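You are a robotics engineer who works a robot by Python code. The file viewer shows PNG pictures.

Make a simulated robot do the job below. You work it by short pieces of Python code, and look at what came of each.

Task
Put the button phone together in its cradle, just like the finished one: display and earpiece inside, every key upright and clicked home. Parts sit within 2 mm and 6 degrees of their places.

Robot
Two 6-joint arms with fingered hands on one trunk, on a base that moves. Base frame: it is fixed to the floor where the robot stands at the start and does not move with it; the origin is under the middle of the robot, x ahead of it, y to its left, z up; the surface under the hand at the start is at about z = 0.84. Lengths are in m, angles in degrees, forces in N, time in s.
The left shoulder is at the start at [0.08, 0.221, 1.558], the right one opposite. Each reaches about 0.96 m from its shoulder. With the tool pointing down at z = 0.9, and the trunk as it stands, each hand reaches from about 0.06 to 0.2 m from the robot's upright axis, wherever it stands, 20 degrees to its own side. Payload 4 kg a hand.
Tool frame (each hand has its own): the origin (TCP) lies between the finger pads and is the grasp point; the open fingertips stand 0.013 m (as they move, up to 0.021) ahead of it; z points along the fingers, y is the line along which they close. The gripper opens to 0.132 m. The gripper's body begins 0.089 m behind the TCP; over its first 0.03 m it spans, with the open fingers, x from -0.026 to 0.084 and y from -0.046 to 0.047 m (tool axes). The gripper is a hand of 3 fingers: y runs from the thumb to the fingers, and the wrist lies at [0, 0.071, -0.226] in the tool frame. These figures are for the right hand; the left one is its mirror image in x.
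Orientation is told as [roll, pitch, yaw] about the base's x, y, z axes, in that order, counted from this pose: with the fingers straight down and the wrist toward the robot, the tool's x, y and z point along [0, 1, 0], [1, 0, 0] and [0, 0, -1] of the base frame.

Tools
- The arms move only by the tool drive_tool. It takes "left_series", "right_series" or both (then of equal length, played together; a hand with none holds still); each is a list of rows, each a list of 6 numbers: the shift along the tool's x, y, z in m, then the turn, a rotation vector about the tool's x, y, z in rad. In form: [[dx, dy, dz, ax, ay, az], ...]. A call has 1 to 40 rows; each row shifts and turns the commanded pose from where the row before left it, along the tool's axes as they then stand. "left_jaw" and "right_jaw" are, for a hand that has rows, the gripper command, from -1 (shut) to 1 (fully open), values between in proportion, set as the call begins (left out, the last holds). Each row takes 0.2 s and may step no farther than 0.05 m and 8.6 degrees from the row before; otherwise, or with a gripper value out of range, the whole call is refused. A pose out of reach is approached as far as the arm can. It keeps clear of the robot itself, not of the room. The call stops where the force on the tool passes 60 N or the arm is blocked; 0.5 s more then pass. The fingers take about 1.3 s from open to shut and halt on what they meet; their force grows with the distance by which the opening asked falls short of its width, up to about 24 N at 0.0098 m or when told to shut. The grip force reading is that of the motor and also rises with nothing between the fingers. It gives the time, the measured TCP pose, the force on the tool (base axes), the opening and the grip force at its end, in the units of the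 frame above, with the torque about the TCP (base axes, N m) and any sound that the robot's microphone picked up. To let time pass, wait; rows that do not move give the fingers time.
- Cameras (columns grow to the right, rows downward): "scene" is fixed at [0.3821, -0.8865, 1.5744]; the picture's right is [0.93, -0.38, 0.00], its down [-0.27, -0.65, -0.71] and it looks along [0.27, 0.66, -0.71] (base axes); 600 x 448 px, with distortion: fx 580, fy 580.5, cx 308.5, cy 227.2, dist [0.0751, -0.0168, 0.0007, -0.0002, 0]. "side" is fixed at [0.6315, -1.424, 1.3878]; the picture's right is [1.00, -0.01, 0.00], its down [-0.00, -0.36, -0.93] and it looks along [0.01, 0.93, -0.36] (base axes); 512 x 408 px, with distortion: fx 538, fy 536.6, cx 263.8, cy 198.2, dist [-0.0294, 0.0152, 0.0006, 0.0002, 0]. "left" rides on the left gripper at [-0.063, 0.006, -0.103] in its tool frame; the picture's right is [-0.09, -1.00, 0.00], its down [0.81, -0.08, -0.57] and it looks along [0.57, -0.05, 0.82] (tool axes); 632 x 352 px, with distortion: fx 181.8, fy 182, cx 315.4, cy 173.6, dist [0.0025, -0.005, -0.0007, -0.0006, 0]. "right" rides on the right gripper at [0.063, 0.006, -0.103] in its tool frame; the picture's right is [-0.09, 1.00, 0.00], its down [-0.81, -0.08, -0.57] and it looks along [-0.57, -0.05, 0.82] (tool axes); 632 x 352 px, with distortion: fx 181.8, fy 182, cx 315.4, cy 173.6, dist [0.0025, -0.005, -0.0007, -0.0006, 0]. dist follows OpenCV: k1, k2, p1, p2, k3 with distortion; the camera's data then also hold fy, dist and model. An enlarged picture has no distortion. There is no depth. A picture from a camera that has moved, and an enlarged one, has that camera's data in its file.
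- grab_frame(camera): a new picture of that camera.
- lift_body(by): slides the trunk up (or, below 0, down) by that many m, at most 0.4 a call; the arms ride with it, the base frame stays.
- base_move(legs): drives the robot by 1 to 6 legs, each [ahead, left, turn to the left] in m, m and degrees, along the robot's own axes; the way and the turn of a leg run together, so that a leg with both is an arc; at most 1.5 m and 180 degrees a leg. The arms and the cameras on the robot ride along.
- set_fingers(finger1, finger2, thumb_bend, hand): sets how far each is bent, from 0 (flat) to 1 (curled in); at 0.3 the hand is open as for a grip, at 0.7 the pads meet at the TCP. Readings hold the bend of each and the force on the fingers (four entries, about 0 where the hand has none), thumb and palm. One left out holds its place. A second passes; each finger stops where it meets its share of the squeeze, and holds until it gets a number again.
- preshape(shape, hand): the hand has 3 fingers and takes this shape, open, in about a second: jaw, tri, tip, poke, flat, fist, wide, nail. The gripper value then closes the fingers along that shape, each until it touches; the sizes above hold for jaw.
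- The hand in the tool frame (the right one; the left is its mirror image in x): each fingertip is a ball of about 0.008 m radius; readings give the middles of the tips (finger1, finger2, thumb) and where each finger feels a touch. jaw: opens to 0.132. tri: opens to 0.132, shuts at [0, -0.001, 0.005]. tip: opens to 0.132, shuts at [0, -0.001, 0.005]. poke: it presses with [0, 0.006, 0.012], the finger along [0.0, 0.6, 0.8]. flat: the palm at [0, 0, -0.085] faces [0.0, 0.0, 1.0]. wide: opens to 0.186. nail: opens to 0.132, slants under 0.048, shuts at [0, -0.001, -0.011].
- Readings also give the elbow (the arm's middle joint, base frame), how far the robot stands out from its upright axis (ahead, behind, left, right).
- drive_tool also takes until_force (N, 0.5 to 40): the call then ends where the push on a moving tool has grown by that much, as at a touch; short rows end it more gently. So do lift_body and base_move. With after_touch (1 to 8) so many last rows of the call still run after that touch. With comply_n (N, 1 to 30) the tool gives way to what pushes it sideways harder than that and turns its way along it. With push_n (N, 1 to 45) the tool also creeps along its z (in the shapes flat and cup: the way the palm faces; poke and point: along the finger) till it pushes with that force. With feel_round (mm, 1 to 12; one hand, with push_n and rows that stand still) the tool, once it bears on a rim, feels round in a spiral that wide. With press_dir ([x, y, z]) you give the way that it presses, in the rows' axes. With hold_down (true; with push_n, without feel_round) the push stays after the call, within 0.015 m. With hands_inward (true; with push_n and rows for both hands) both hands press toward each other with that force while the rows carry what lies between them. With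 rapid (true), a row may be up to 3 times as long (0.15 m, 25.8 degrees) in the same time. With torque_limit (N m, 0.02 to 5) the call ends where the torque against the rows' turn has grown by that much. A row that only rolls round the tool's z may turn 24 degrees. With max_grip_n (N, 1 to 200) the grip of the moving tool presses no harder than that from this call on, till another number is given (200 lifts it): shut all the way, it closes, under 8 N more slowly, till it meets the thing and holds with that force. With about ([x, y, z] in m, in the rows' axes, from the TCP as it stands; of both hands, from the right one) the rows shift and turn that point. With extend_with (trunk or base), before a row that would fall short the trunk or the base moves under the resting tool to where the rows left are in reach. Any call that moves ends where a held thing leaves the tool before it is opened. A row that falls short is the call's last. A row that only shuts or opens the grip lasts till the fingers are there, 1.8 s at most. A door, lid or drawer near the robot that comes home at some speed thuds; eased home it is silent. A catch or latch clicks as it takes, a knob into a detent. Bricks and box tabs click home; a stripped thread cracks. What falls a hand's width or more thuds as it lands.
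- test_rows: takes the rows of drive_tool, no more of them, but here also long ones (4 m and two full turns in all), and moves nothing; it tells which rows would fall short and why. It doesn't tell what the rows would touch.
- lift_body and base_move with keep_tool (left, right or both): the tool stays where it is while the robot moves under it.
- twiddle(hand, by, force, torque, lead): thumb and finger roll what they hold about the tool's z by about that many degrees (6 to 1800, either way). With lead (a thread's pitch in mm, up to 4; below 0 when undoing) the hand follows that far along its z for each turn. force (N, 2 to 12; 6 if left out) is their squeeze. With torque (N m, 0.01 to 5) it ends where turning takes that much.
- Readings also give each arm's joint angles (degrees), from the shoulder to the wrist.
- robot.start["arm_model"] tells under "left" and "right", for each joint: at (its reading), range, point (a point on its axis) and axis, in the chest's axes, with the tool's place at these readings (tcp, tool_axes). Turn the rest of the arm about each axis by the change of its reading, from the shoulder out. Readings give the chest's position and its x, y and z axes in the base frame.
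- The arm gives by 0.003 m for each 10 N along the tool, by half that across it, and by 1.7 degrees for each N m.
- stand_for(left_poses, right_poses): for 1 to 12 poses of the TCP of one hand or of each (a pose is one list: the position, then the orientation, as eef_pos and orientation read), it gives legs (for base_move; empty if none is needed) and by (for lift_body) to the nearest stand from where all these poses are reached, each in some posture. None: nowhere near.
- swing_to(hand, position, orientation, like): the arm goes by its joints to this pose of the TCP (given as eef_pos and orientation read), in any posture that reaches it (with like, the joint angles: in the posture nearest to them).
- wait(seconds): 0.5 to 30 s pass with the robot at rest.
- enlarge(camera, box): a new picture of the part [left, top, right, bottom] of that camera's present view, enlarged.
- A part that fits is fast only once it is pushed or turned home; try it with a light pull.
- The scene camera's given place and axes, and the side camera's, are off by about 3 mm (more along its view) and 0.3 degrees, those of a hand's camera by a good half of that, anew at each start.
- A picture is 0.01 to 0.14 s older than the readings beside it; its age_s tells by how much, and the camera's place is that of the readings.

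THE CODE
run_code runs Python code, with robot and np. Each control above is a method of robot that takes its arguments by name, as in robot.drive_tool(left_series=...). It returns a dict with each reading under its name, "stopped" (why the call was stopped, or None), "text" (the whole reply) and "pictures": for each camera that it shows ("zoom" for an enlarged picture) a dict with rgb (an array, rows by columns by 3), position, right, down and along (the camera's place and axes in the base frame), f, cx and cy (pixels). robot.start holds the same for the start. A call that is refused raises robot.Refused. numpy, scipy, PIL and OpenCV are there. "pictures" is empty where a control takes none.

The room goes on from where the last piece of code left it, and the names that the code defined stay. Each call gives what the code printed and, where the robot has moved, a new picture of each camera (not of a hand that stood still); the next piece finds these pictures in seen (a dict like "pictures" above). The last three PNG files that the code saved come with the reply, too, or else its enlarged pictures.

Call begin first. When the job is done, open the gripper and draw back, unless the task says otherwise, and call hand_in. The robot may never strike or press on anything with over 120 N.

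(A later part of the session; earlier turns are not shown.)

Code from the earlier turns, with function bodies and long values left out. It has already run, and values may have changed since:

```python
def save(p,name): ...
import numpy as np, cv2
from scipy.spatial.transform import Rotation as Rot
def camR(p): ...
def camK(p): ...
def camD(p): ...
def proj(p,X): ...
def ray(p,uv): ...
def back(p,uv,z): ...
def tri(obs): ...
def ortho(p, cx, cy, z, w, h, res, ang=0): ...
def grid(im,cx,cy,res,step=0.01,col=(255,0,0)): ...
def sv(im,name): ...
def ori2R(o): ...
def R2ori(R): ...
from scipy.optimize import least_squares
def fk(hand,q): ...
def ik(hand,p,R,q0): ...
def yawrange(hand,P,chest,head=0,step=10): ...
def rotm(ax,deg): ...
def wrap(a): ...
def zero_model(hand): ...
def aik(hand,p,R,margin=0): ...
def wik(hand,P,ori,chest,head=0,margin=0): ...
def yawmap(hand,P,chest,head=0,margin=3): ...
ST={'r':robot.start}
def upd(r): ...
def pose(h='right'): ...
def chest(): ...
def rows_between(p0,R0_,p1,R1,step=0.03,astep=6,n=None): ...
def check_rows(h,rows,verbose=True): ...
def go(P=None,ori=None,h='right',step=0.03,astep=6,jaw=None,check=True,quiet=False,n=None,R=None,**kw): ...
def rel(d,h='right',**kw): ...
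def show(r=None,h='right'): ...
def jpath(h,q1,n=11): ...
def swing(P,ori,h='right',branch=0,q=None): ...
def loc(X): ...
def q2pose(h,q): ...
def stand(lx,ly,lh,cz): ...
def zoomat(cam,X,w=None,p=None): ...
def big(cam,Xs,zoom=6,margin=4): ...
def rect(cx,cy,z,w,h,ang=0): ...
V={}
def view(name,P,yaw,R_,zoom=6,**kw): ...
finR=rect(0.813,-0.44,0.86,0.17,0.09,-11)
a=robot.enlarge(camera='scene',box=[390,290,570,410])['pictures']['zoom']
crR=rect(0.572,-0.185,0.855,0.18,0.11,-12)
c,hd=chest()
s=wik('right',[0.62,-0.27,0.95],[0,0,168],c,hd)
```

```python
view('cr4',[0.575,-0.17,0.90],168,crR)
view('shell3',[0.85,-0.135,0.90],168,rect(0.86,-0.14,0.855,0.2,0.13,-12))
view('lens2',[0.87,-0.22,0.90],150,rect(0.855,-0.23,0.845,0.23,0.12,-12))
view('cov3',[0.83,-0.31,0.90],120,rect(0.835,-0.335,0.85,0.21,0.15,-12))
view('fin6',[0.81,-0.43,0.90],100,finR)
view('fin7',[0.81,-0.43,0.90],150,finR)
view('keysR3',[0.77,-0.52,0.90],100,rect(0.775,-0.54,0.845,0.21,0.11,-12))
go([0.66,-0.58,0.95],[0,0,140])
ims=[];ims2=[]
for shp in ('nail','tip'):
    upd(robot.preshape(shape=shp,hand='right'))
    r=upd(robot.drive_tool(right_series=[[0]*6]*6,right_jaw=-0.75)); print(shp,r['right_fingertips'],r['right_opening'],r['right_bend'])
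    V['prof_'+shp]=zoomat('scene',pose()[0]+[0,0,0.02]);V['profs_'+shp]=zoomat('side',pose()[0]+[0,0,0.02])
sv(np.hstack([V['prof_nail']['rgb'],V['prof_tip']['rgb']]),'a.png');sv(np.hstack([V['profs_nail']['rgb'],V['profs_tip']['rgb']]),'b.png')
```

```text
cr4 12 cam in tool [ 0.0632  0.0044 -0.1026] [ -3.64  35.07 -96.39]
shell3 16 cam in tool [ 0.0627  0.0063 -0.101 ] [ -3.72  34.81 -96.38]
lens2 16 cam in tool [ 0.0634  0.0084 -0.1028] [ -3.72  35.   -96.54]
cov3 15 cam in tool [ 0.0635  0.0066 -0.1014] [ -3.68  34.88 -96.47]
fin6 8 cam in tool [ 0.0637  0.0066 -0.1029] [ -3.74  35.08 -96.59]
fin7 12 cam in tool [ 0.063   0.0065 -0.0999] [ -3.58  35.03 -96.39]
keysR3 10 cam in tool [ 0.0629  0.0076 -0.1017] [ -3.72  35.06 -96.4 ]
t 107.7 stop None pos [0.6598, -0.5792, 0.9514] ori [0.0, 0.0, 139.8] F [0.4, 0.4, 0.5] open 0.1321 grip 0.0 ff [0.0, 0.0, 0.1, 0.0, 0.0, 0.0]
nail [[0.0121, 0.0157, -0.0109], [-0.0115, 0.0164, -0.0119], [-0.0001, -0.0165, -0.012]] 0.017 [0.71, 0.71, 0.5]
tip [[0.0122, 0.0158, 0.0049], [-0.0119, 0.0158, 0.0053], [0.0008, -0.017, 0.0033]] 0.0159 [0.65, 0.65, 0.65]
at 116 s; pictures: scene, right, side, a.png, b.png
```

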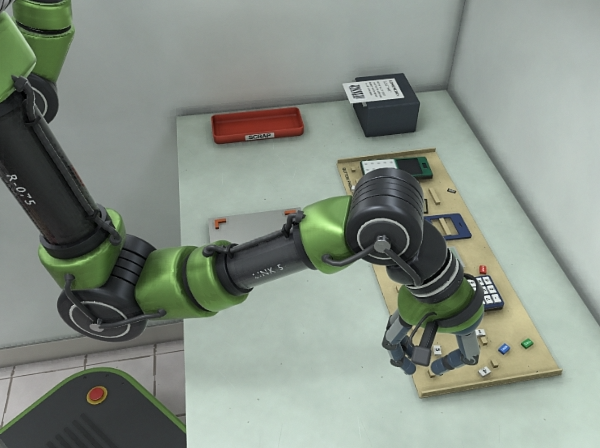

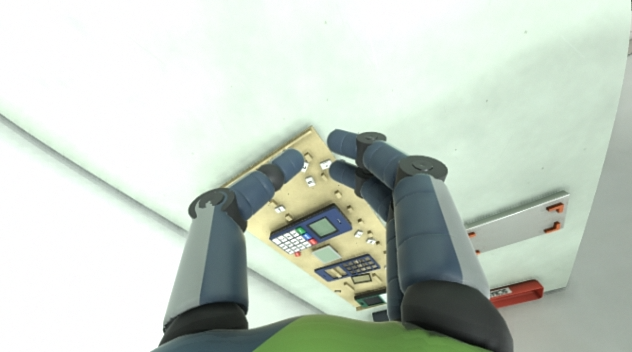

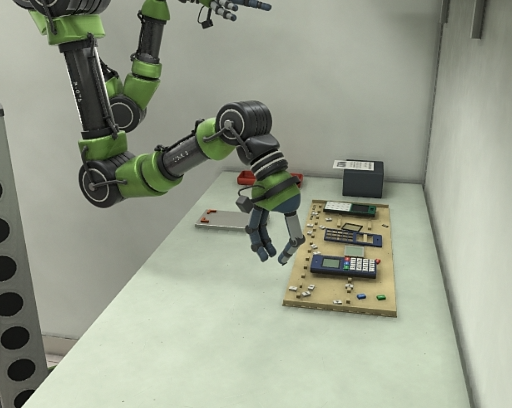

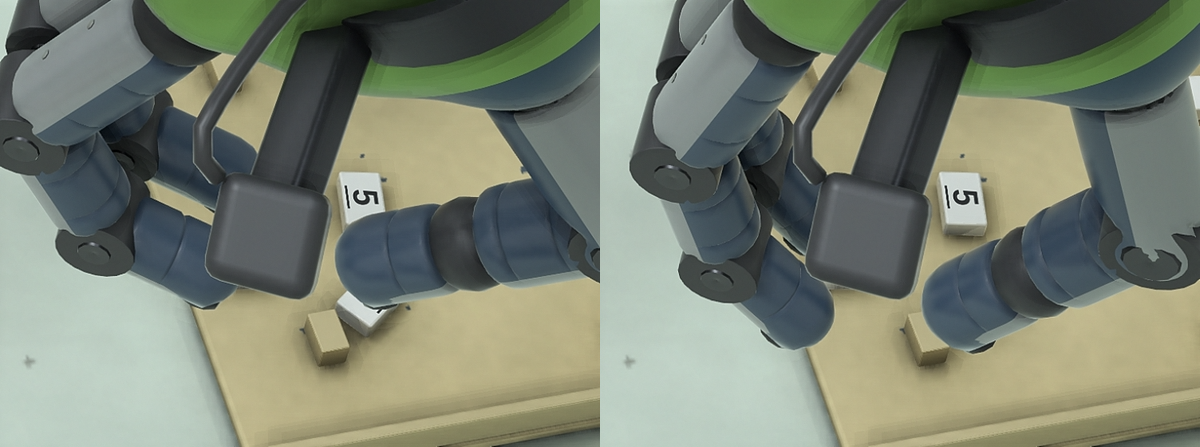

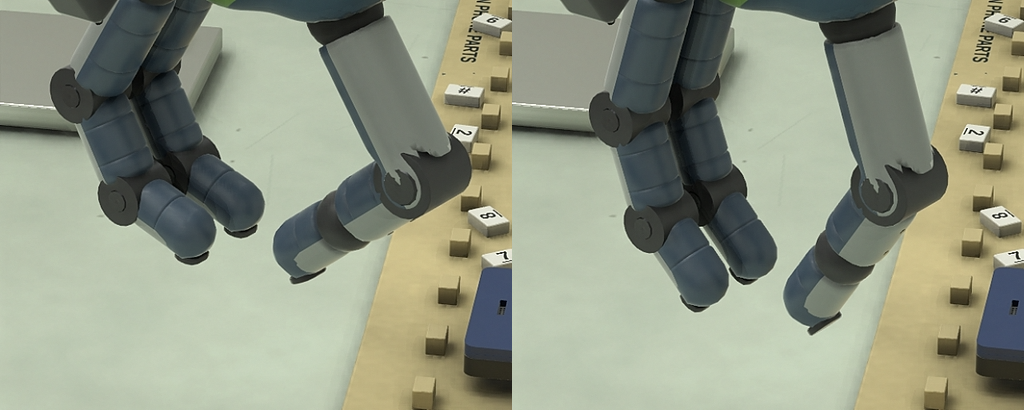

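```python
import pickle
names=[k for k in V if not k.startswith('prof')]
pickle.dump(V,open('V.pkl','wb'))
sift=cv2.SIFT_create(contrastThreshold=0.02)
def feats(v,z=0.848,res=0.00016):
    H,W=v['rgb'].shape[:2]
    c=back(v,[(0,0),(W,0),(W,H),(0,H)],z); t=v['position']
    lo=np.maximum(c.min(0),t-0.22);hi=np.minimum(c.max(0),t+0.22)
    cx,cy=(lo[:2]+hi[:2])/2;w,h=hi[:2]-lo[:2]
    o=ortho(v,cx,cy,z,w,h,res);g=cv2.cvtColor(o,cv2.COLOR_RGB2GRAY)
    m=cv2.erode((o.sum(2)>0).astype(np.uint8),np.ones((25,25),np.uint8))
    k,d=sift.detectAndCompute(g,m)
    pt=np.array([p.pt for p in k])-0.25;Ho,Wo=g.shape
    X=np.c_[cx+(pt[:,0]-(Wo-1)/2)*res,cy-(pt[:,1]-(Ho-1)/2)*res,np.full(len(pt),z)]
    ok=np.array([p.size<25 for p in k]); ang=np.array([p.angle for p in k])
    return X[ok],proj(v,X)[ok],d[ok],ang[ok]
F={k:feats(V[k]) for k in names}
def match(a,b,Fa=None,Fb=None,va=None,vb=None):
    Xa,ua,da,aa=Fa or F[a];Xb,ub,db,ab=Fb or F[b];va=va or V[a];vb=vb or V[b]
    D=np.linalg.norm(Xa[:,None]-Xb[None],axis=2)
    dd=np.sqrt(np.maximum((da**2).sum(1)[:,None]+(db**2).sum(1)[None]-2*da@db.T,0))
    dd[(D>0.02)|(np.abs(wrap(aa[:,None]-ab[None]))>20)]=1e4
    out=[]
    for i in range(len(Xa)):
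        j=dd[i].argmin()
        if dd[i,j]<170 and dd[:,j].argmin()==i and dd[i,j]<0.75*np.partition(dd[i],1)[1]:
            X,e=tri([(va,ua[i]),(vb,ub[j])])
            if np.abs(e).max()<12 and 0.83<X[2]<0.872: out.append((i,j,X))
    return out
M={}
for i,a in enumerate(names):
    for b in names[i+1:]:
        m=match(a,b)
        if len(m)>=8: M[a,b]=m
print({k:len(v) for k,v in M.items()})
```

```text
{('fin1', 'fin2'): 230, ('fin1', 'fin3'): 202, ('fin1', 'fin4'): 183, ('fin1', 'fin5'): 245, ('fin1', 'keysR1'): 52, ('fin1', 'keysR2'): 134, ('fin1', 'cov1'): 43, ('fin1', 'cov2'): 36, ('fin1', 'cov3'): 29, ('fin1', 'fin6'): 226, ('fin1', 'fin7'): 216, ('fin1', 'keysR3'): 165, ('fin2', 'fin3'): 338, ('fin2', 'fin4'): 295, ('fin2', 'fin5'): 377, ('fin2', 'keysR1'): 49, ('fin2', 'keysR2'): 202, ('fin2', 'cov1'): 67, ('fin2', 'cov2'): 33, ('fin2', 'cov3'): 54, ('fin2', 'fin6'): 56, ('fin2', 'fin7'): 270, ('fin2', 'keysR3'): 14, ('fin3', 'fin4'): 311, ('fin3', 'fin5'): 330, ('fin3', 'keysR1'): 109, ('fin3', 'keysR2'): 253, ('fin3', 'cov1'): 44, ('fin3', 'cov3'): 34, ('fin3', 'fin6'): 254, ('fin3', 'fin7'): 272, ('fin3', 'keysR3'): 66, ('fin4', 'fin5'): 333, ('fin4', 'keysR1'): 70, ('fin4', 'keysR2'): 172, ('fin4', 'cov1'): 50, ('fin4', 'cov2'): 23, ('fin4', 'cov3'): 37, ('fin4', 'fin6'): 274, ('fin4', 'fin7'): 291, ('fin4', 'keysR3'): 200, ('fin5', 'keysR1'): 46, ('fin5', 'keysR2'): 207, ('fin5', 'cov1'): 71, ('fin5', 'cov2'): 39, ('fin5', 'cov3'): 55, ('fin5', 'fin6'): 291, ('fin5', 'fin7'): 302, ('fin5', 'keysR3'): 23, ('keysR1', 'keysR2'): 165, ('keysR1', 'fin6'): 53, ('keysR1', 'fin7'): 66, ('keysR1', 'keysR3'): 154, ('keysR2', 'fin7'): 179, ('keysR2', 'keysR3'): 165, ('cov1', 'cov2'): 103, ('cov1', 'lens1'): 82, ('cov1', 'shell2'): 34, ('cov1', 'keysL1'): 59, ('cov1',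 'shell3'): 20, ('cov1', 'lens2'): 62, ('cov1', 'cov3'): 90, ('cov1', 'fin6'): 41, ('cov1', 'fin7'): 55, ('cov1', 'keysR3'): 8, ('cov2', 'lens1'): 59, ('cov2', 'shell2'): 13, ('cov2', 'keysL1'): 56, ('cov2', 'shell3'): 12, ('cov2', 'lens2'): 66, ('cov2', 'cov3'): 78, ('cov2', 'fin6'): 13, ('cov2', 'fin7'): 25, ('lens1', 'shell1'): 125, ('lens1', 'shell2'): 172, ('lens1', 'keysL1'): 151, ('lens1', 'shell3'): 197, ('lens1', 'lens2'): 173, ('lens1', 'cov3'): 36, ('shell1', 'shell2'): 137, ('shell1', 'keysL1'): 90, ('shell1', 'shell3'): 129, ('shell1', 'lens2'): 69, ('shell2', 'keysL1'): 136, ('shell2', 'shell3'): 197, ('shell2', 'lens2'): 94, ('keysL1', 'shell3'): 147, ('keysL1', 'lens2'): 127, ('keysL1', 'cov3'): 28, ('cr1', 'cr2'): 21, ('cr1', 'cr3'): 14, ('cr2', 'cr3'): 17, ('cr2', 'cr4'): 11, ('cr3', 'cr4'): 10, ('shell3', 'lens2'): 125, ('shell3', 'cov3'): 11, ('lens2', 'cov3'): 54, ('cov3', 'fin6'): 38, ('cov3', 'fin7'): 46, ('cov3', 'keysR3'): 12, ('fin6', 'fin7'): 305, ('fin6', 'keysR3'): 253, ('fin7', 'keysR3'): 237}
at 116 s; pictures: none, as the robot has not moved
```

```python
par={}
def find(a):
    while par.setdefault(a,a)!=a: par[a]=par[par[a]];a=par[a]
    return a
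for (a,b),m in M.items():
    for i,j,X in m: par[find((a,i))]=find((b,j))
from collections import defaultdict
tr=defaultdict(list)
for k in list(par): tr[find(k)].append(k)
tracks=[t for t in tr.values() if len({a for a,i in t})==len(t)]
vi={k:i for i,k in enumerate(names)}
oT=np.array([n for n,t in enumerate(tracks) for _ in t]);oV=np.array([vi[a] for t in tracks for a,i in t])
oN=np.array([[(F[a][1][i][0]-V[a]['cx'])/V[a]['f'],(F[a][1][i][1]-V[a]['cy'])/V[a]['f'],1] for t in tracks for a,i in t])
C0=np.array([V[k]['position'] for k in names]);RC0=np.array([camR(V[k]).T for k in names])
T0=np.array([V[k]['tcp'] for k in names]);RT0=np.array([V[k]['Rt'] for k in names])
NV=len(names);NT=len(tracks);print(NT,len(oT))
he_t=np.mean([RT0[i].T@(C0[i]-T0[i]) for i in range(NV)],0);he_R=Rot.from_matrix([RT0[i].T@RC0[i] for i in range(NV)]).mean().as_matrix()
print(he_t,he_R)
def unpack(x):
    xv=x[:NV*6].reshape(NV,6)
    return C0+xv[:,:3]*1e-3,RC0@Rot.from_rotvec(np.radians(xv[:,3:])).as_matrix()
def reproj(C,RC,w,fs=1):
    n=oN.copy();n[:,:2]/=fs
    d=np.einsum('nij,nj->ni',RC[oV],n);d/=np.linalg.norm(d,axis=1)[:,None]
    Mx=(np.eye(3)-d[:,:,None]*d[:,None,:])*w[:,None,None]
    A=np.zeros((NT,3,3));b=np.zeros((NT,3));np.add.at(A,oT,Mx);np.add.at(b,oT,np.einsum('nij,nj->ni',Mx,C[oV]))
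    X=np.linalg.solve(A+1e-12*np.eye(3),b[...,None])[...,0]
    Xc=np.einsum('nji,nj->ni',RC[oV],X[oT]-C[oV])
    return (Xc[:,:2]/Xc[:,2:]-n[:,:2])*1067,X
def priors(x):
    C,RC=unpack(x);g=x[NV*6:]
    Cc=C0+np.einsum('nij,j->ni',RC0,g[:3]*1e-3);Rc_=RC0@Rot.from_rotvec(np.radians(g[3:6])).as_matrix()
    Ct=T0+np.einsum('nij,j->ni',RT0,he_t+he_R@g[:3]*1e-3);Rt_=RT0@he_R@Rot.from_rotvec(np.radians(g[3:6])).as_matrix()
    return (C-Cc)*1e3,np.degrees(Rot.from_matrix(RC@Rc_.transpose(0,2,1)).as_rotvec()),(C-Ct)*1e3,np.degrees(Rot.from_matrix(RC@Rt_.transpose(0,2,1)).as_rotvec())
def resid(x,w):
    C,RC=unpack(x);e,X=reproj(C,RC,w,1+x[-1]*1e-3);a,b,c_,d=priors(x)
    return np.r_[(e*np.sqrt(w)[:,None]).ravel()/1.0,a.ravel()/0.6,b.ravel()/0.08,c_.ravel()/0.6,d.ravel()/0.08,x[NV*6:NV*6+3]/2,x[NV*6+3:NV*6+6]/0.2,x[-1]/5]
x=np.zeros(NV*6+7);w=np.ones(len(oT))
for it,sg in enumerate((3,1.5,0.8,0.6,0.6)):
    e,X=reproj(*unpack(x),w,1+x[-1]*1e-3);en=np.linalg.norm(e,axis=1);w=1/(1+(en/sg)**2)**1.5+1e-5
    s=least_squares(resid,x,args=(w,),max_nfev=4,diff_step=None);x=s.x;print(it,np.median(en))
a,b,c_,d=priors(x)
print('g',np.round(x[NV*6:],2))
print('cam reading err',a.std(0).round(2),b.std(0).round(3));print('tcp reading err',c_.std(0).round(2),d.std(0).round(3))
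for i,k in enumerate(names): print('%-8s'%k,a[i].round(1),b[i].round(2),c_[i].round(1),d[i].round(2))
```

```text
1954 7132
[ 0.06285793  0.00574618 -0.10163712] [[-9.23520426e-02 -8.14223660e-01 -5.73158731e-01]
 [ 9.95726393e-01 -7.56471616e-02 -5.29760010e-02]
 [-2.23517674e-04 -5.75601718e-01  8.17730159e-01]]
0 4.757061782586298
1 0.29490803790568043
2 0.13898222525170345
3 0.1281496942869576
4 0.12163425154009913
g [-0.33 -0.01 -0.62 -0.05  0.04 -0.    0.13]
cam reading err [0.58 0.76 0.6 ] [0.053 0.039 0.051]
tcp reading err [0.58 0.6  0.48] [0.057 0.053 0.043]
fin1     [ 0.7  0.2 -0.3] [-0.02  0.01  0.1 ] [ 0.4 -1.4 -0.4] [-0.02 -0.02  0.03]
fin2     [-0.9 -0.1 -1. ] [ 0.01 -0.02 -0.03] [ 0.6 -0.  -0. ] [-0.03  0.02 -0.04]
fin3     [ 0.  -1.3 -0.2] [-0.14  0.04  0.02] [ 0.2  0.8 -0.3] [ 0.15 -0.08  0.02]
fin4     [ 0.7 -0.9  1.1] [0.03 0.03 0.03] [0.6 0.1 0.4] [-0.02  0.12  0.02]
fin5     [-0.8  0.1  0. ] [-0.01 -0.08 -0.01] [ 0.  -0.3  1. ] [-0.01 -0.05 -0.05]
keysR1   [ 0.9  0.1 -0. ] [ 0.04 -0.02  0.05] [-0.5  0.6  0. ] [ 0.02 -0.02 -0.02]
keysR2   [ 0.4  0.6 -0.6] [0.01 0.03 0.01] [0.1 0.4 0. ] [ 0.06 -0.    0.05]
cov1     [0.5 0.  0. ] [ 0.   -0.02 -0.11] [-0.3  0.4 -0. ] [-0.05 -0.05 -0.07]
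cov2     [ 0.   1.4 -0.3] [0.07 0.04 0.02] [-0.7  0.  -0.2] [ 0.01  0.02 -0.06]
lens1    [-0.3 -0.9  0.5] [-0.07 -0.03 -0.01] [ 0.5  0.8 -1. ] [0.01 0.09 0.01]
shell1   [ 1.  -1.3  0.1] [-0.    0.07 -0.  ] [ 0.7 -0.5 -0.1] [ 0.01 -0.03 -0.02]
shell2   [-0.7  0.7 -0.6] [ 0.06  0.02 -0.02] [-0.8  0.   0.3] [-0.03 -0.01  0.03]
keysL1   [ 0.1 -0.2  0.4] [ 0.06 -0.03 -0.08] [-1.2  0.1  0. ] [-0.09  0.03 -0.04]
cr1      [ 0.  -0.6  1.1] [ 0.05 -0.04  0.04] [0.4 1.1 0. ] [-0.02  0.08 -0.08]
cr2      [ 0.2 -1.4  0.3] [-0.08 -0.02 -0.03] [-0.   0.7 -1.1] [0.03 0.   0.03]
cr3      [ 0.  -0.3 -0.6] [-0.03  0.03  0.  ] [-0.5  0.8  0.2] [ 0.06 -0.04  0.07]
cr4      [-0.7  0.2 -0.5] [-0.06  0.01 -0.06] [ 0.6 -0.5  0.5] [0.04 0.   0.02]
shell3   [0.5 0.3 0.5] [ 0.03 -0.05 -0.01] [-0.   0.5 -0.2] [-0.14 -0.07  0.05]
lens2    [ 1.5 -1.  -0.6] [ 0.02 -0.    0.1 ] [-1.1 -0.1  0.6] [0.06 0.01 0.05]
cov3     [0.2 0.  0.1] [ 0.06 -0.02 -0.02] [-0.9  0.5 -0.1] [ 0.02  0.08 -0.02]
fin6     [ 0.3 -1.1 -0.9] [-0.01  0.09  0.08] [-0.6 -0.4  0.4] [ 0.04 -0.02 -0.01]
fin7     [0.2 1.  1. ] [-0.07 -0.05 -0.06] [-0.5  1.2 -0.7] [ 0.02 -0.01  0.01]
keysR3   [-0.2 -1.   0.5] [-0.02  0.01 -0.02] [-0.5  0.8  0.5] [-0.06 -0.08  0.04]
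at 116 s; pictures: none, as the robot has not moved
```

```python
C,RC=unpack(x);e,XT=reproj(C,RC,w,1+x[-1]*1e-3);g=x[NV*6:]
HE_t=he_t+he_R@g[:3]*1e-3; HE_R=he_R@Rot.from_rotvec(np.radians(g[3:6])).as_matrix()
print(HE_t)
def setpose(v,Cc,Rc_):
    v.setdefault('raw',{k:np.array(v[k]) for k in ('position','right','down','along')})
    v['position']=Cc.copy();v['right'],v['down'],v['along']=Rc_.T.copy()
for i,k in enumerate(names): setpose(V[k],C[i],RC[i])
en=np.linalg.norm(e,axis=1); cnt=np.bincount(oT); mx=np.zeros(NT); np.maximum.at(mx,oT,en)
good=(cnt>=3)&(mx<0.6)
import matplotlib; matplotlib.use('Agg'); import matplotlib.pyplot as plt
fig,ax=plt.subplots(1,2,figsize=(13,10))
s=ax[0].scatter(XT[good,0],XT[good,1],c=XT[good,2]*1000,s=6,cmap='turbo',vmin=840,vmax=866);plt.colorbar(s);ax[0].set_aspect('equal')
ax[1].plot(XT[good,2]*1000,XT[good,1],'.',ms=3);ax[1].set_xticks(range(838,868,2));ax[1].grid();ax[1].set_xlim(838,868)
plt.tight_layout();plt.savefig('a.png',dpi=90)
```

```text
[ 0.06325807  0.00544965 -0.1021395 ]
Traceback (most recent call last):
  File "code38", line 11, in <module>
    import matplotlib; matplotlib.use('Agg'); import matplotlib.pyplot as plt
    ^^^^^^^^^^^^^^^^^
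ModuleNotFoundError: No module named 'matplotlib'
at 116 s; pictures: none, as the robot has not moved
```

```python
en=np.linalg.norm(e,axis=1); cnt=np.bincount(oT); mx=np.zeros(NT); np.maximum.at(mx,oT,en)
good=(cnt>=3)&(mx<0.6)
G=XT[good]
def zs(name,cx,cy,w,h,ang=-12):
    q=(G[:,:2]-[cx,cy])@rotm([0,0,1],ang)[:2,:2];m=(abs(q[:,0])<w/2)&(abs(q[:,1])<h/2)
    z=np.round(G[m,2]*5000)/5;u,n=np.unique(z,return_counts=True);print(name,dict(zip(u.tolist(),n.tolist())))
zs('fin',0.813,-0.444,0.14,0.062);zs('keysR',0.775,-0.54,0.21,0.09);zs('keysL',0.765,-0.25,0.07,0.3);zs('cover',0.853,-0.292,0.14,0.062);zs('disp',0.845,-0.366,0.05,0.055)
zs('shell',0.875,-0.125,0.14,0.062);zs('lens',0.862,-0.226,0.055,0.055);zs('ear',0.944,-0.218,0.02,0.02);zs('cradle',0.572,-0.185,0.18,0.11)
```

```text
fin {843.4: 2, 862.0: 4, 862.4: 1, 862.6: 1, 864.6: 1, 864.8: 8, 865.0: 294, 865.2: 1}
keysR {843.4: 14, 843.6: 17, 848.8: 42, 849.0: 43}
keysL {843.4: 2, 843.6: 128, 843.8: 2, 848.8: 2, 849.0: 99, 849.2: 1, 850.2: 1, 859.6: 8}
cover {}
disp {843.6: 2}
shell {859.4: 4, 859.6: 19, 859.8: 1}
lens {843.6: 6}
ear {845.4: 24}
cradle {852.6: 1, 857.8: 1, 858.0: 1}
at 116 s; pictures: none, as the robot has not moved
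```

```python
lib6=r'''
from scipy.ndimage import map_coordinates, gaussian_filter1d
def rsegs(cx,cy,w,h,z=0,cut=0.001):
    a,b=w/2,h/2
    S=[((-a+cut,-b),(a-cut,-b)),((a,-b+cut),(a,b-cut)),((a-cut,b),(-a+cut,b)),((-a,b-cut),(-a,-b+cut))]
    return [np.array([[cx+p[0],cy+p[1],z],[cx+q[0],cy+q[1],z]]) for p,q in S]
def T6(p):
    return Rot.from_euler('xyz',[p.get('rx',0),p.get('ry',0),p['a']],degrees=True).as_matrix(),np.array([p['x'],p['y'],p['z']])
def place(segs,p):
    R,t=T6(p);return [s@R.T+t for s in segs]
def limg(v):
    if '_l' not in v: v['_l']=np.log(cv2.GaussianBlur(v['rgb'].astype(np.float32),(0,0),0.7)+12)
    return v['_l']
def edgefit(model,p0,free,views,wins=(10,6,3,2),ds=0.0008,thr=0.03,verbose=True,use=None,prior=None):
    p=dict(p0); sc_={k:(1. if k in('a','rx','ry') else 1e-3) for k in free}
    segs=model(p); ts=[np.linspace(0,1,max(2,int(np.linalg.norm(s[1]-s[0])/ds)+1)) for s in segs]
    sid=np.concatenate([np.full(len(t),i) for i,t in enumerate(ts)]);tt=np.concatenate(ts)
    def pts(p):
        S=np.array(model(p));return S[sid,0]+(S[sid,1]-S[sid,0])*tt[:,None],(S[sid,1]-S[sid,0])
    for win in wins:
        X,Dv=pts(p);obs=[]
        for n_,v in enumerate(views):
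            u=proj(v,X);t=proj(v,X+Dv*1e-3)-u;t/=np.linalg.norm(t,axis=1)[:,None];nn=np.c_[-t[:,1],t[:,0]]
            o=np.arange(-win-1,win+1.01,0.5);P=u[:,None]+nn[:,None]*o[None,:,None];L=limg(v);H,W=L.shape[:2]
            ok=(P[...,0].min(1)>2)&(P[...,1].min(1)>2)&(P[...,0].max(1)<W-3)&(P[...,1].max(1)<H-3)
            if use is not None: ok&=use(n_,v,sid,X,Dv)
            pr=np.mean([np.stack([map_coordinates(L[...,c],[P[...,1]+k*t[:,1:2],P[...,0]+k*t[:,0:1]],order=1) for c in range(3)],-1) for k in (-2,0,2)],0)
            ok&=pr.sum(2).min(1)>3*np.log(12.5)
            gr=np.linalg.norm(pr[:,2:]-pr[:,:-2],axis=2)/np.sqrt(3);j=(gr*np.exp(-0.5*(o[1:-1]/(1.2*win))**2)).argmax(1);ok&=(j>0)&(j<gr.shape[1]-1);j=np.clip(j,1,gr.shape[1]-2);ii=np.arange(len(j))
            a,b,c=gr[ii,j-1],gr[ii,j],gr[ii,j+1];off=o[1:-1][j]+0.5*np.clip(0.5*(a-c)/np.minimum(a-2*b+c,-1e-9),-1,1);ok&=b>thr
            obs.append((v,ok,nn[ok],(u+nn*off[:,None])[ok]))
        def f(x):
            q=dict(p)
            for k,d in zip(free,x): q[k]=p[k]+d*sc_[k]
            X,_=pts(q);r=[((proj(v,X[ok])-m)*nn).sum(1) for v,ok,nn,m in obs if ok.any()]
            if prior: r.append([(q[k]-m)/s for k,(m,s) in prior.items()])
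            return np.concatenate(r+[1e-3*x])
        s=least_squares(f,np.zeros(len(free)),loss='cauchy',f_scale=max(0.5,win/5),max_nfev=20)
        for k,d in zip(free,s.x): p[k]=p[k]+d*sc_[k]
    r=s.fun[:-len(free)];p['n']=len(r);p['med']=float(np.median(np.abs(r)))
    if verbose: print({k:round(float(v_)*(1 if k in('a','rx','ry','n','med') else 1000),2) for k,v_ in p.items()})
    return p
def overlay(v,segs,cx,cy,z,w,h,res,ang=0,col=(255,0,255),dash=True):
    o=np.ascontiguousarray(ortho(v,cx,cy,z,w,h,res,ang));H,W=o.shape[:2];Rz=rotm([0,0,1],ang)[:2,:2]
    for s in segs:
        X=s[0]+(s[1]-s[0])*np.linspace(0,1,max(2,int(np.linalg.norm(s[1]-s[0])/res/7)))[:,None]
        c=v['position'];X=c+(X-c)*((z-c[2])/(X[:,2]-c[2]))[:,None]
        q=(X[:,:2]-[cx,cy])@Rz/res;u=np.round(np.c_[(W-1)/2+q[:,0],(H-1)/2-q[:,1]]).astype(int)
        for a,b in u:
            if 0<=a<W and 0<=b<H: o[b,a]=col; o[b,min(a+1,W-1)]=col
    return o
def opx(u,v_,cx,cy,z,w,h,res,ang=0):
    W=int(round(w/res));H=int(round(h/res))
    return np.array([cx,cy,z])+rotm([0,0,1],ang)@np.array([(u-(W-1)/2)*res,-(v_-(H-1)/2)*res,0])
def reproj_raw(v,X):
    q=dict(v);q.update(v['raw']);return proj(q,X)
'''
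open('lib6.py','w').write(lib6); exec(lib6)
for k,zz_,nm in (('cov1',0.85,'a'),('cov3',0.85,'b')):
    sv(ortho(V[k],0.853,-0.292,zz_,0.15,0.08,0.00013,-12),nm+'.png')
sv(np.vstack([ortho(V[k],0.813,-0.444,0.8625,0.15,0.07,0.00013,-12) for k in ('fin6','fin7')]),'c.png')
```

```text
at 116 s; pictures: a.png, b.png, c.png
```

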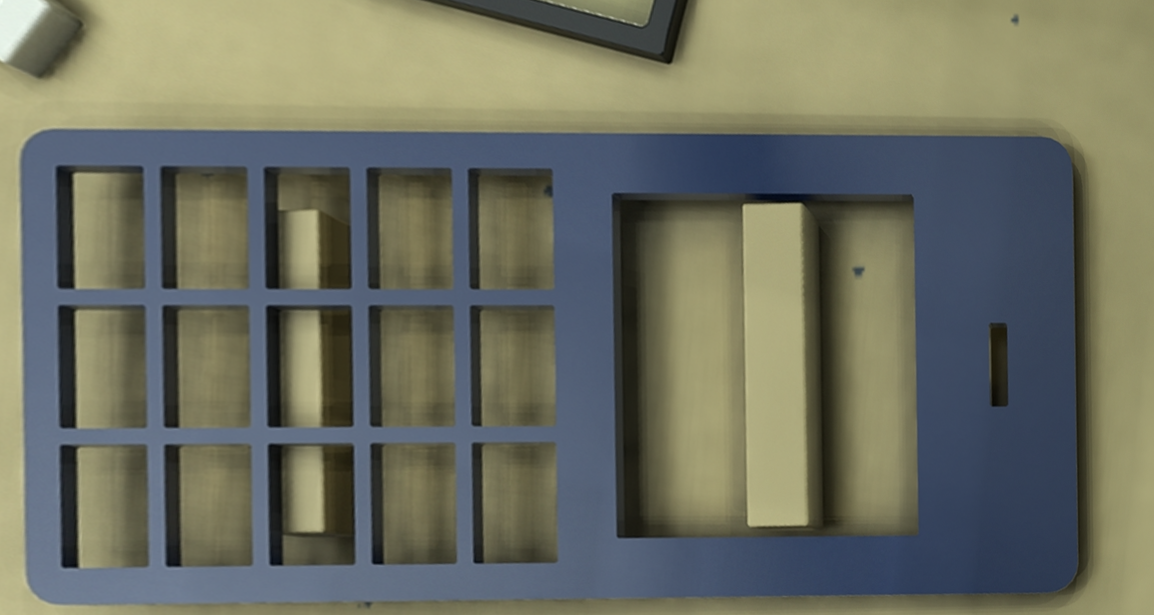

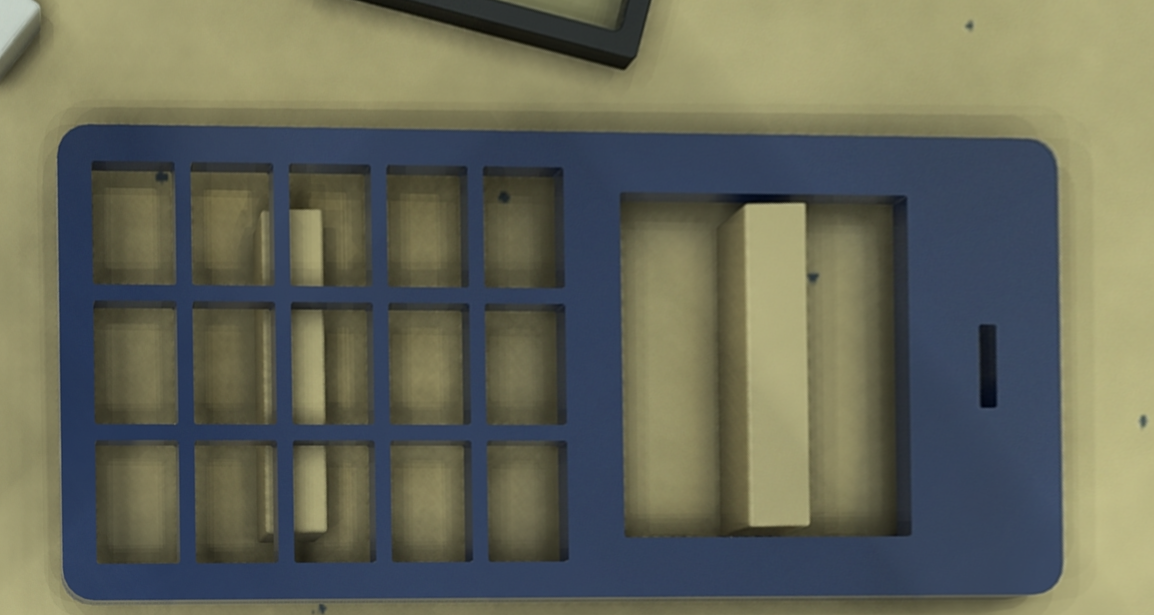

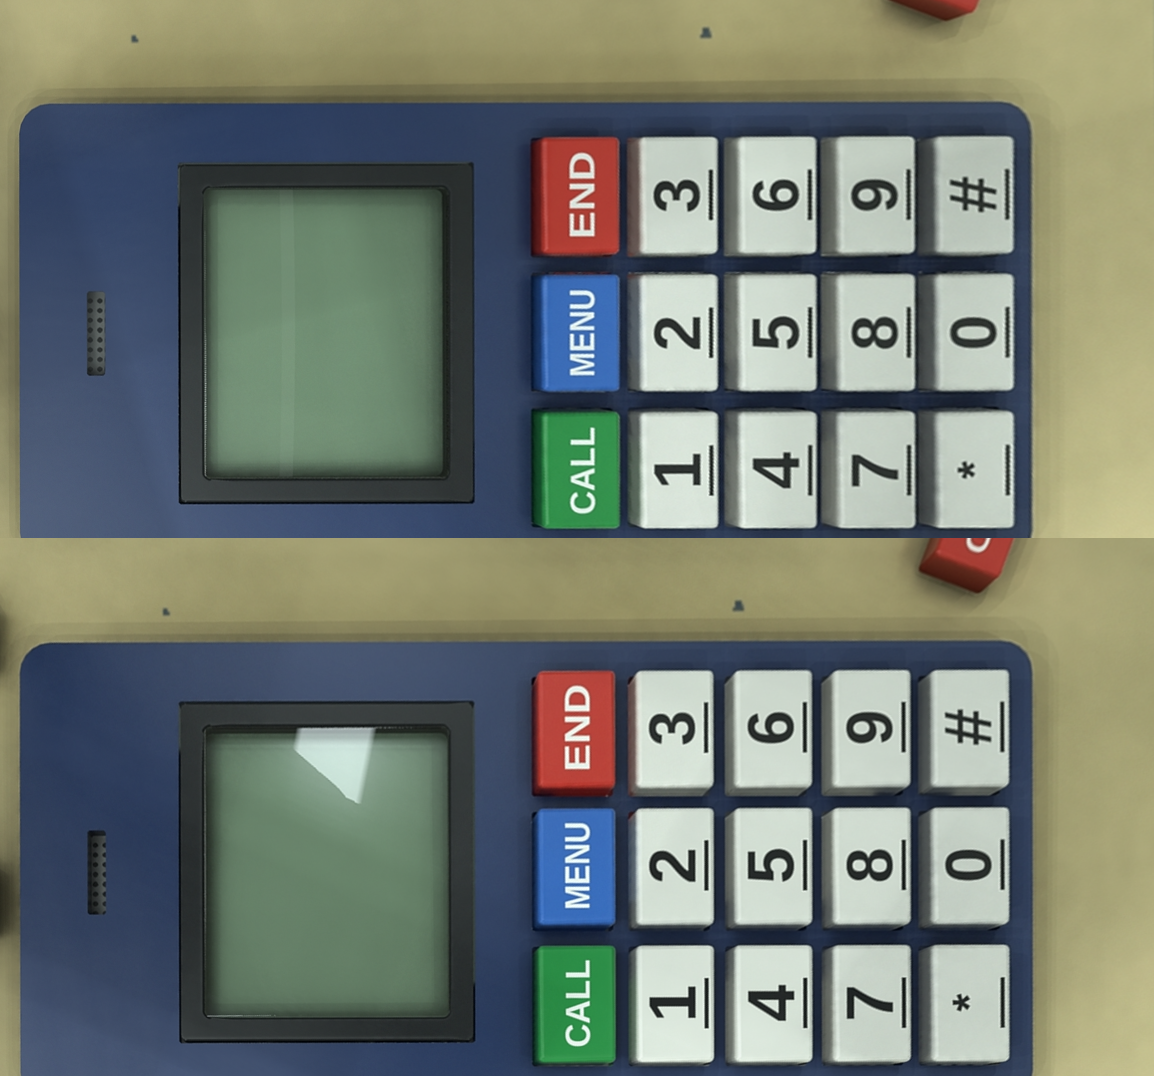

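```python
def cover_model(p):
    S=rsegs(0,0,p['L'],p['W'],0,0.005)+rsegs(p['wx'],0,p['wl'],p['ww'])+rsegs(p['sx'],0,p['sl'],p['sw'],0,0.0005)
    for i in range(5):
        for j in (-1,0,1): S+=rsegs(p['k0']-i*p['px'],j*p['py'],p['hl'],p['hw'])
    return place(S,p)
def tp(*o): X,e=tri([(V[k],proj(V[k],opx(u,v,*a))) for k,u,v,a in o]);return X
A_=(0.853,-0.292,0.85,0.15,0.08,0.00013,-12)
c1=tp(('cov1',57,166,A_),('cov3',91,162,A_));c2=tp(('cov1',62,568,A_),('cov3',97,563,A_));c3=tp(('cov1',998,364,A_),('cov3',988,366,A_))
m=(c1+c2)/2;d=c3-m;print(c1,c2,c3,np.linalg.norm(d),np.linalg.norm(c1-c2));d/=np.linalg.norm(d)
ce=m+d*0.0617
pc=dict(x=ce[0],y=ce[1],z=ce[2],a=np.degrees(np.arctan2(d[1],d[0])),rx=0,ry=-np.degrees(np.arcsin(d[2])),L=0.1316,W=0.0595,wx=0.026,wl=0.0382,ww=0.044,sx=0.056,sl=0.0024,sw=0.011,k0=-0.0058,px=0.0126,py=0.0176,hl=0.0108,hw=0.0157)
vs=[V[k] for k in ('cov1','cov2','cov3')]
pc=edgefit(cover_model,pc,['x','y','z','a','rx','ry'],vs,wins=(6,4))
pc=edgefit(cover_model,pc,[k for k in pc if k not in('n','med')],vs,wins=(4,3,2))
sv(np.vstack([overlay(V[k],cover_model(pc),*A_) for k in ('cov1','cov2')]),'a.png')
sv(np.vstack([ortho(V[k],0.875,-0.125,0.8596,0.15,0.08,0.00013,-12) for k in ('shell1','shell3')]),'b.png')
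```

```text
[ 0.79454678 -0.26264233  0.85444257] [ 0.78474685 -0.31238414  0.85459263] [ 0.90491661 -0.31034218  0.84862449] 0.11765633939273519 0.050698208227345845
{'x': 849.85, 'y': -299.53, 'z': 851.64, 'a': -11.32, 'rx': 0.74, 'ry': 2.7, 'L': 131.6, 'W': 59.5, 'wx': 26.0, 'wl': 38.2, 'ww': 44.0, 'sx': 56.0, 'sl': 2.4, 'sw': 11.0, 'k0': -5.8, 'px': 12.6, 'py': 17.6, 'hl': 10.8, 'hw': 15.7, 'n': 4469.0, 'med': 0.61}
{'x': 850.1, 'y': -299.43, 'z': 851.36, 'a': -11.19, 'rx': -0.04, 'ry': 3.03, 'L': 132.07, 'W': 59.99, 'wx': 25.96, 'wl': 38.6, 'ww': 44.55, 'sx': 55.99, 'sl': 2.32, 'sw': 10.88, 'k0': -6.06, 'px': 12.6, 'py': 17.6, 'hl': 10.58, 'hw': 15.55, 'n': 4564.0, 'med': 0.16}
at 116 s; pictures: a.png, b.png
```

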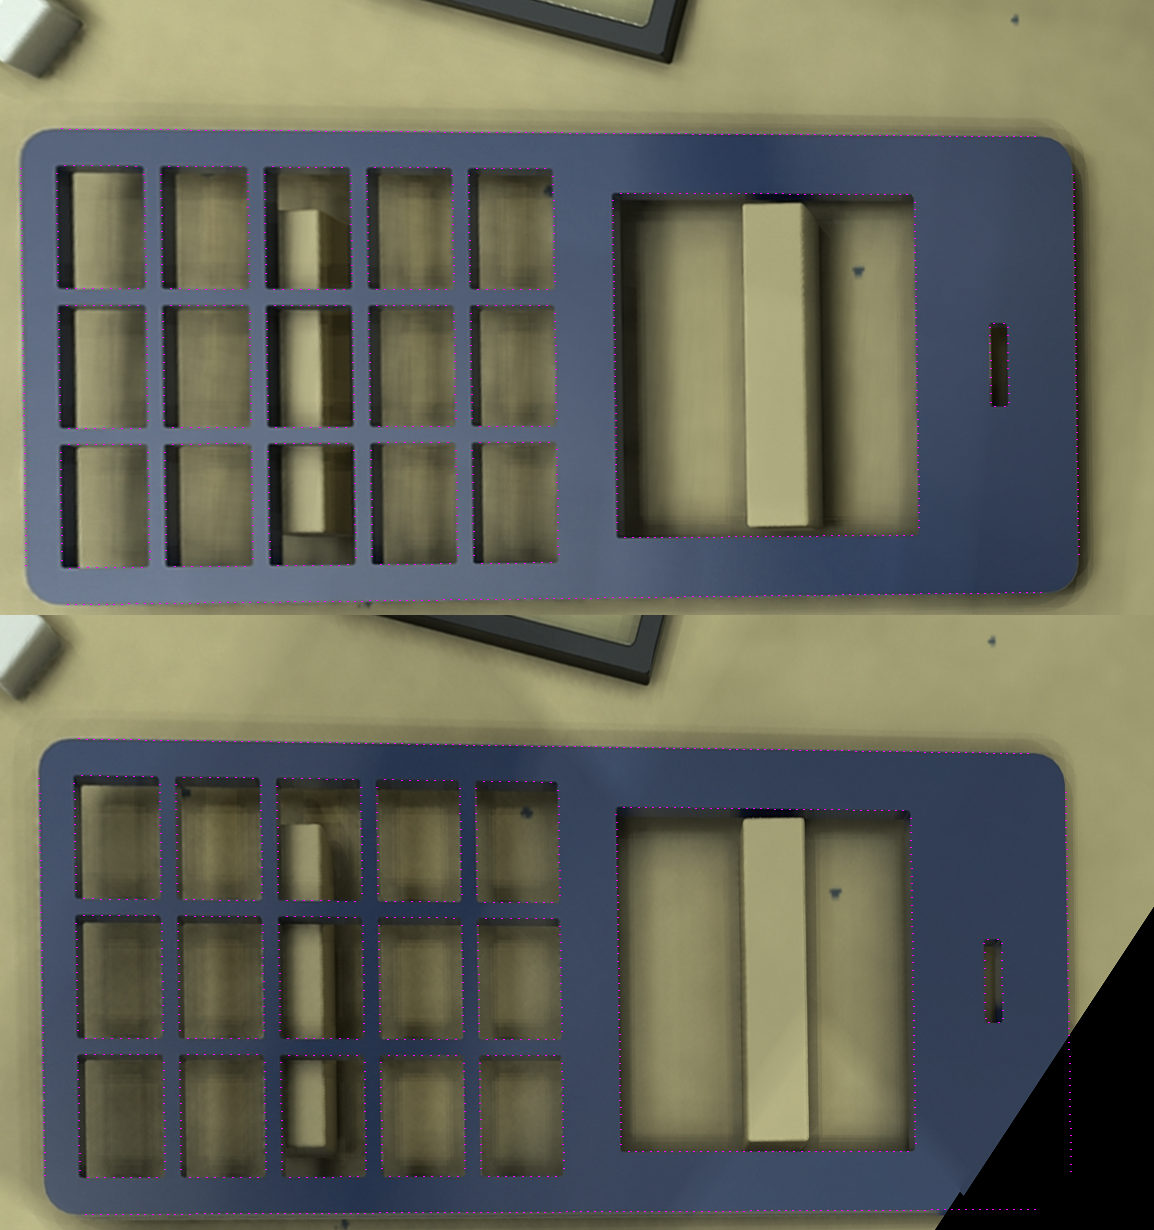

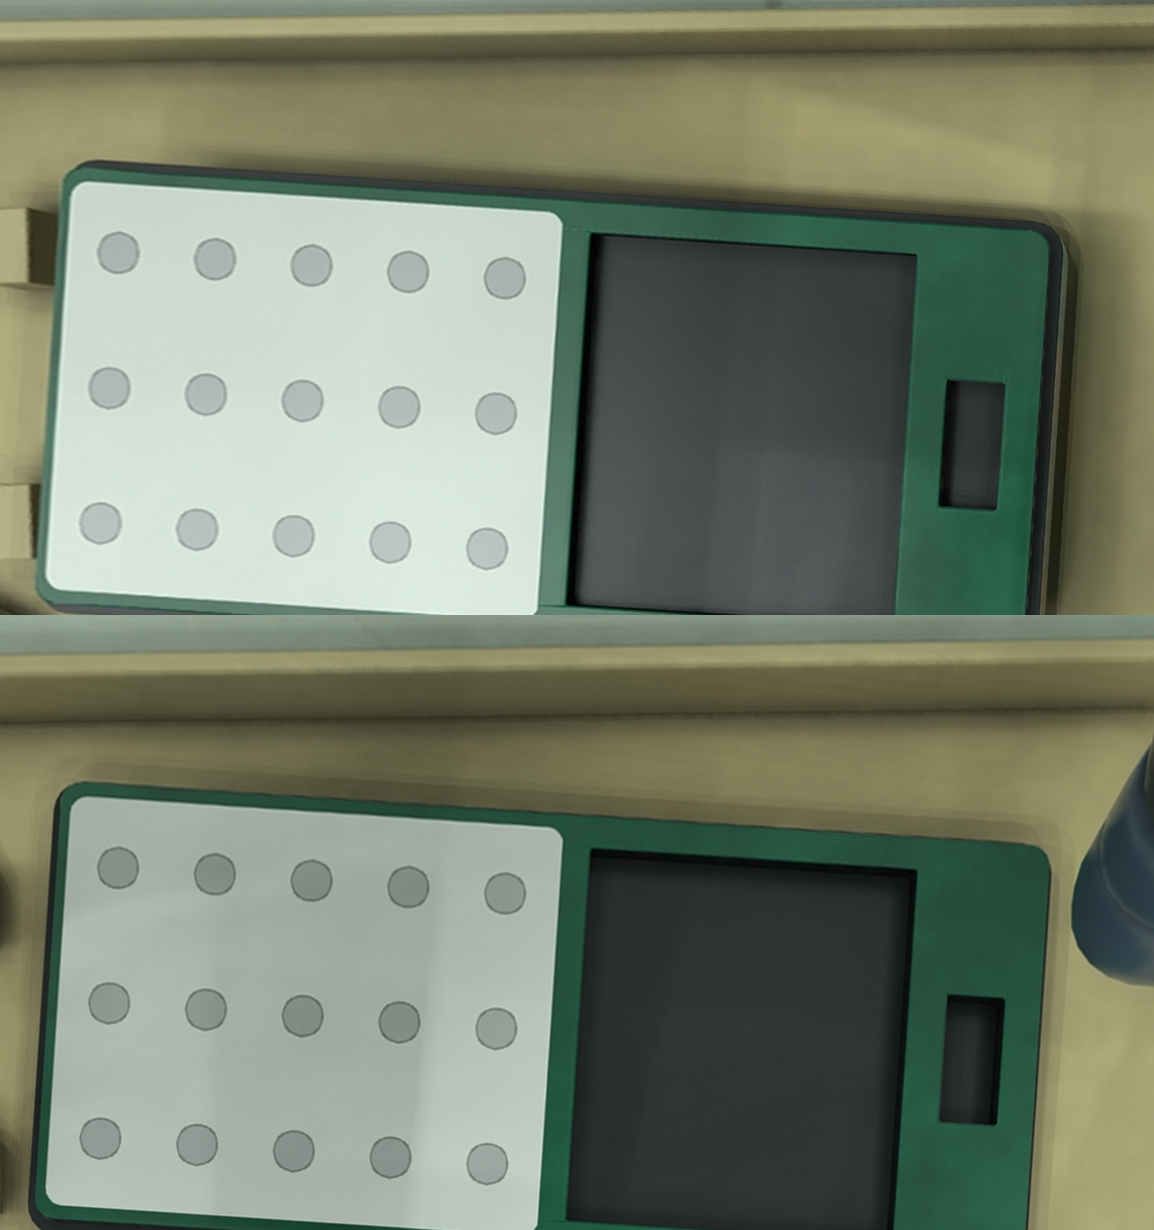

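```python
def circ(cx,cy,r,z=0,n=10):
    a=np.linspace(0,2*np.pi,n+1);rr=r/np.cos(np.pi/n)*0.99
    P=np.c_[cx+rr*np.cos(a),cy+rr*np.sin(a),np.full(n+1,z)]
    return [np.array([P[i]*0.75+P[i+1]*0.25,P[i]*0.25+P[i+1]*0.75]) for i in range(n)]
def shell_model(p):
    S=rsegs(0,0,p['L'],p['W'],0,0.005)+rsegs(p['wx'],0,p['wl'],p['ww'])+rsegs(p['sx'],0,p['sl'],p['sw'],0,0.0005)+rsegs(p['mx'],0,p['ml'],p['mw'],p['mz'],0.003)
    for i in range(5):
        for j in (-1,0,1): S+=circ(-0.006-i*0.0126,j*0.0176,p['r'],p['mz'])
    return place(S,p)
B_=(0.875,-0.125,0.8596,0.15,0.08,0.00013,-12)
d0=opx(496,413,*B_);d1=opx(109,388,*B_);d=(d0-d1)/np.linalg.norm(d0-d1);ce=d0+d*0.006
ps=dict(x=ce[0],y=ce[1],z=0.8595,a=np.degrees(np.arctan2(d[1],d[0])),rx=0,ry=0,L=0.129,W=0.057,wx=0.026,wl=0.0425,ww=0.0485,sx=0.056,sl=0.0076,sw=0.0166,mx=-0.0312,ml=0.064,mw=0.053,mz=0.0001,r=0.0027)
vs=[V[k] for k in ('shell1','shell2','shell3')]
ps=edgefit(shell_model,ps,[k for k in ps if k not in('n','med')],vs,wins=(5,4,3,2))
B2=(ps['x'],ps['y'],ps['z'],0.15,0.075,0.00013,ps['a'])
sv(np.vstack([overlay(V[k],shell_model(ps),*B2) for k in ('shell2','shell3')]),'a.png')
def rect_model(p): return place(rsegs(0,0,p['L'],p['W']),p)
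A2=(0.835,-0.335,0.85,0.21,0.15,0.00018,-12)
ce=opx(645,621,*A2)
D_=(ce[0],ce[1],0.852,0.06,0.065,0.00015,-12)
Lq=opx(680,368,0.855,-0.215,0.845,0.23,0.1,0.00018,-12);L_=(Lq[0],Lq[1],0.8465,0.06,0.065,0.00015,-12)
sv(np.vstack([np.hstack([ortho(V[k],*D_) for k in ('cov1','cov2','cov3')]),np.hstack([ortho(V[k],*L_) for k in ('lens1','shell2','lens2')])]),'b.png')
C_=(0.572,-0.192,0.858,0.17,0.09,0.00016,-12)
sv(np.vstack([ortho(V[k],*C_) for k in ('cr1','cr4')]),'c.png')
```

```text
{'x': 867.6, 'y': -137.95, 'z': 859.53, 'a': -15.79, 'rx': 0.18, 'ry': 0.03, 'L': 128.77, 'W': 56.58, 'wx': 26.0, 'wl': 42.6, 'ww': 48.62, 'sx': 55.99, 'sl': 7.58, 'sw': 16.61, 'mx': -31.03, 'ml': 64.22, 'mw': 53.28, 'mz': 0.02, 'r': 2.74, 'n': 3687.0, 'med': 0.23}
at 116 s; pictures: a.png, b.png, c.png
```

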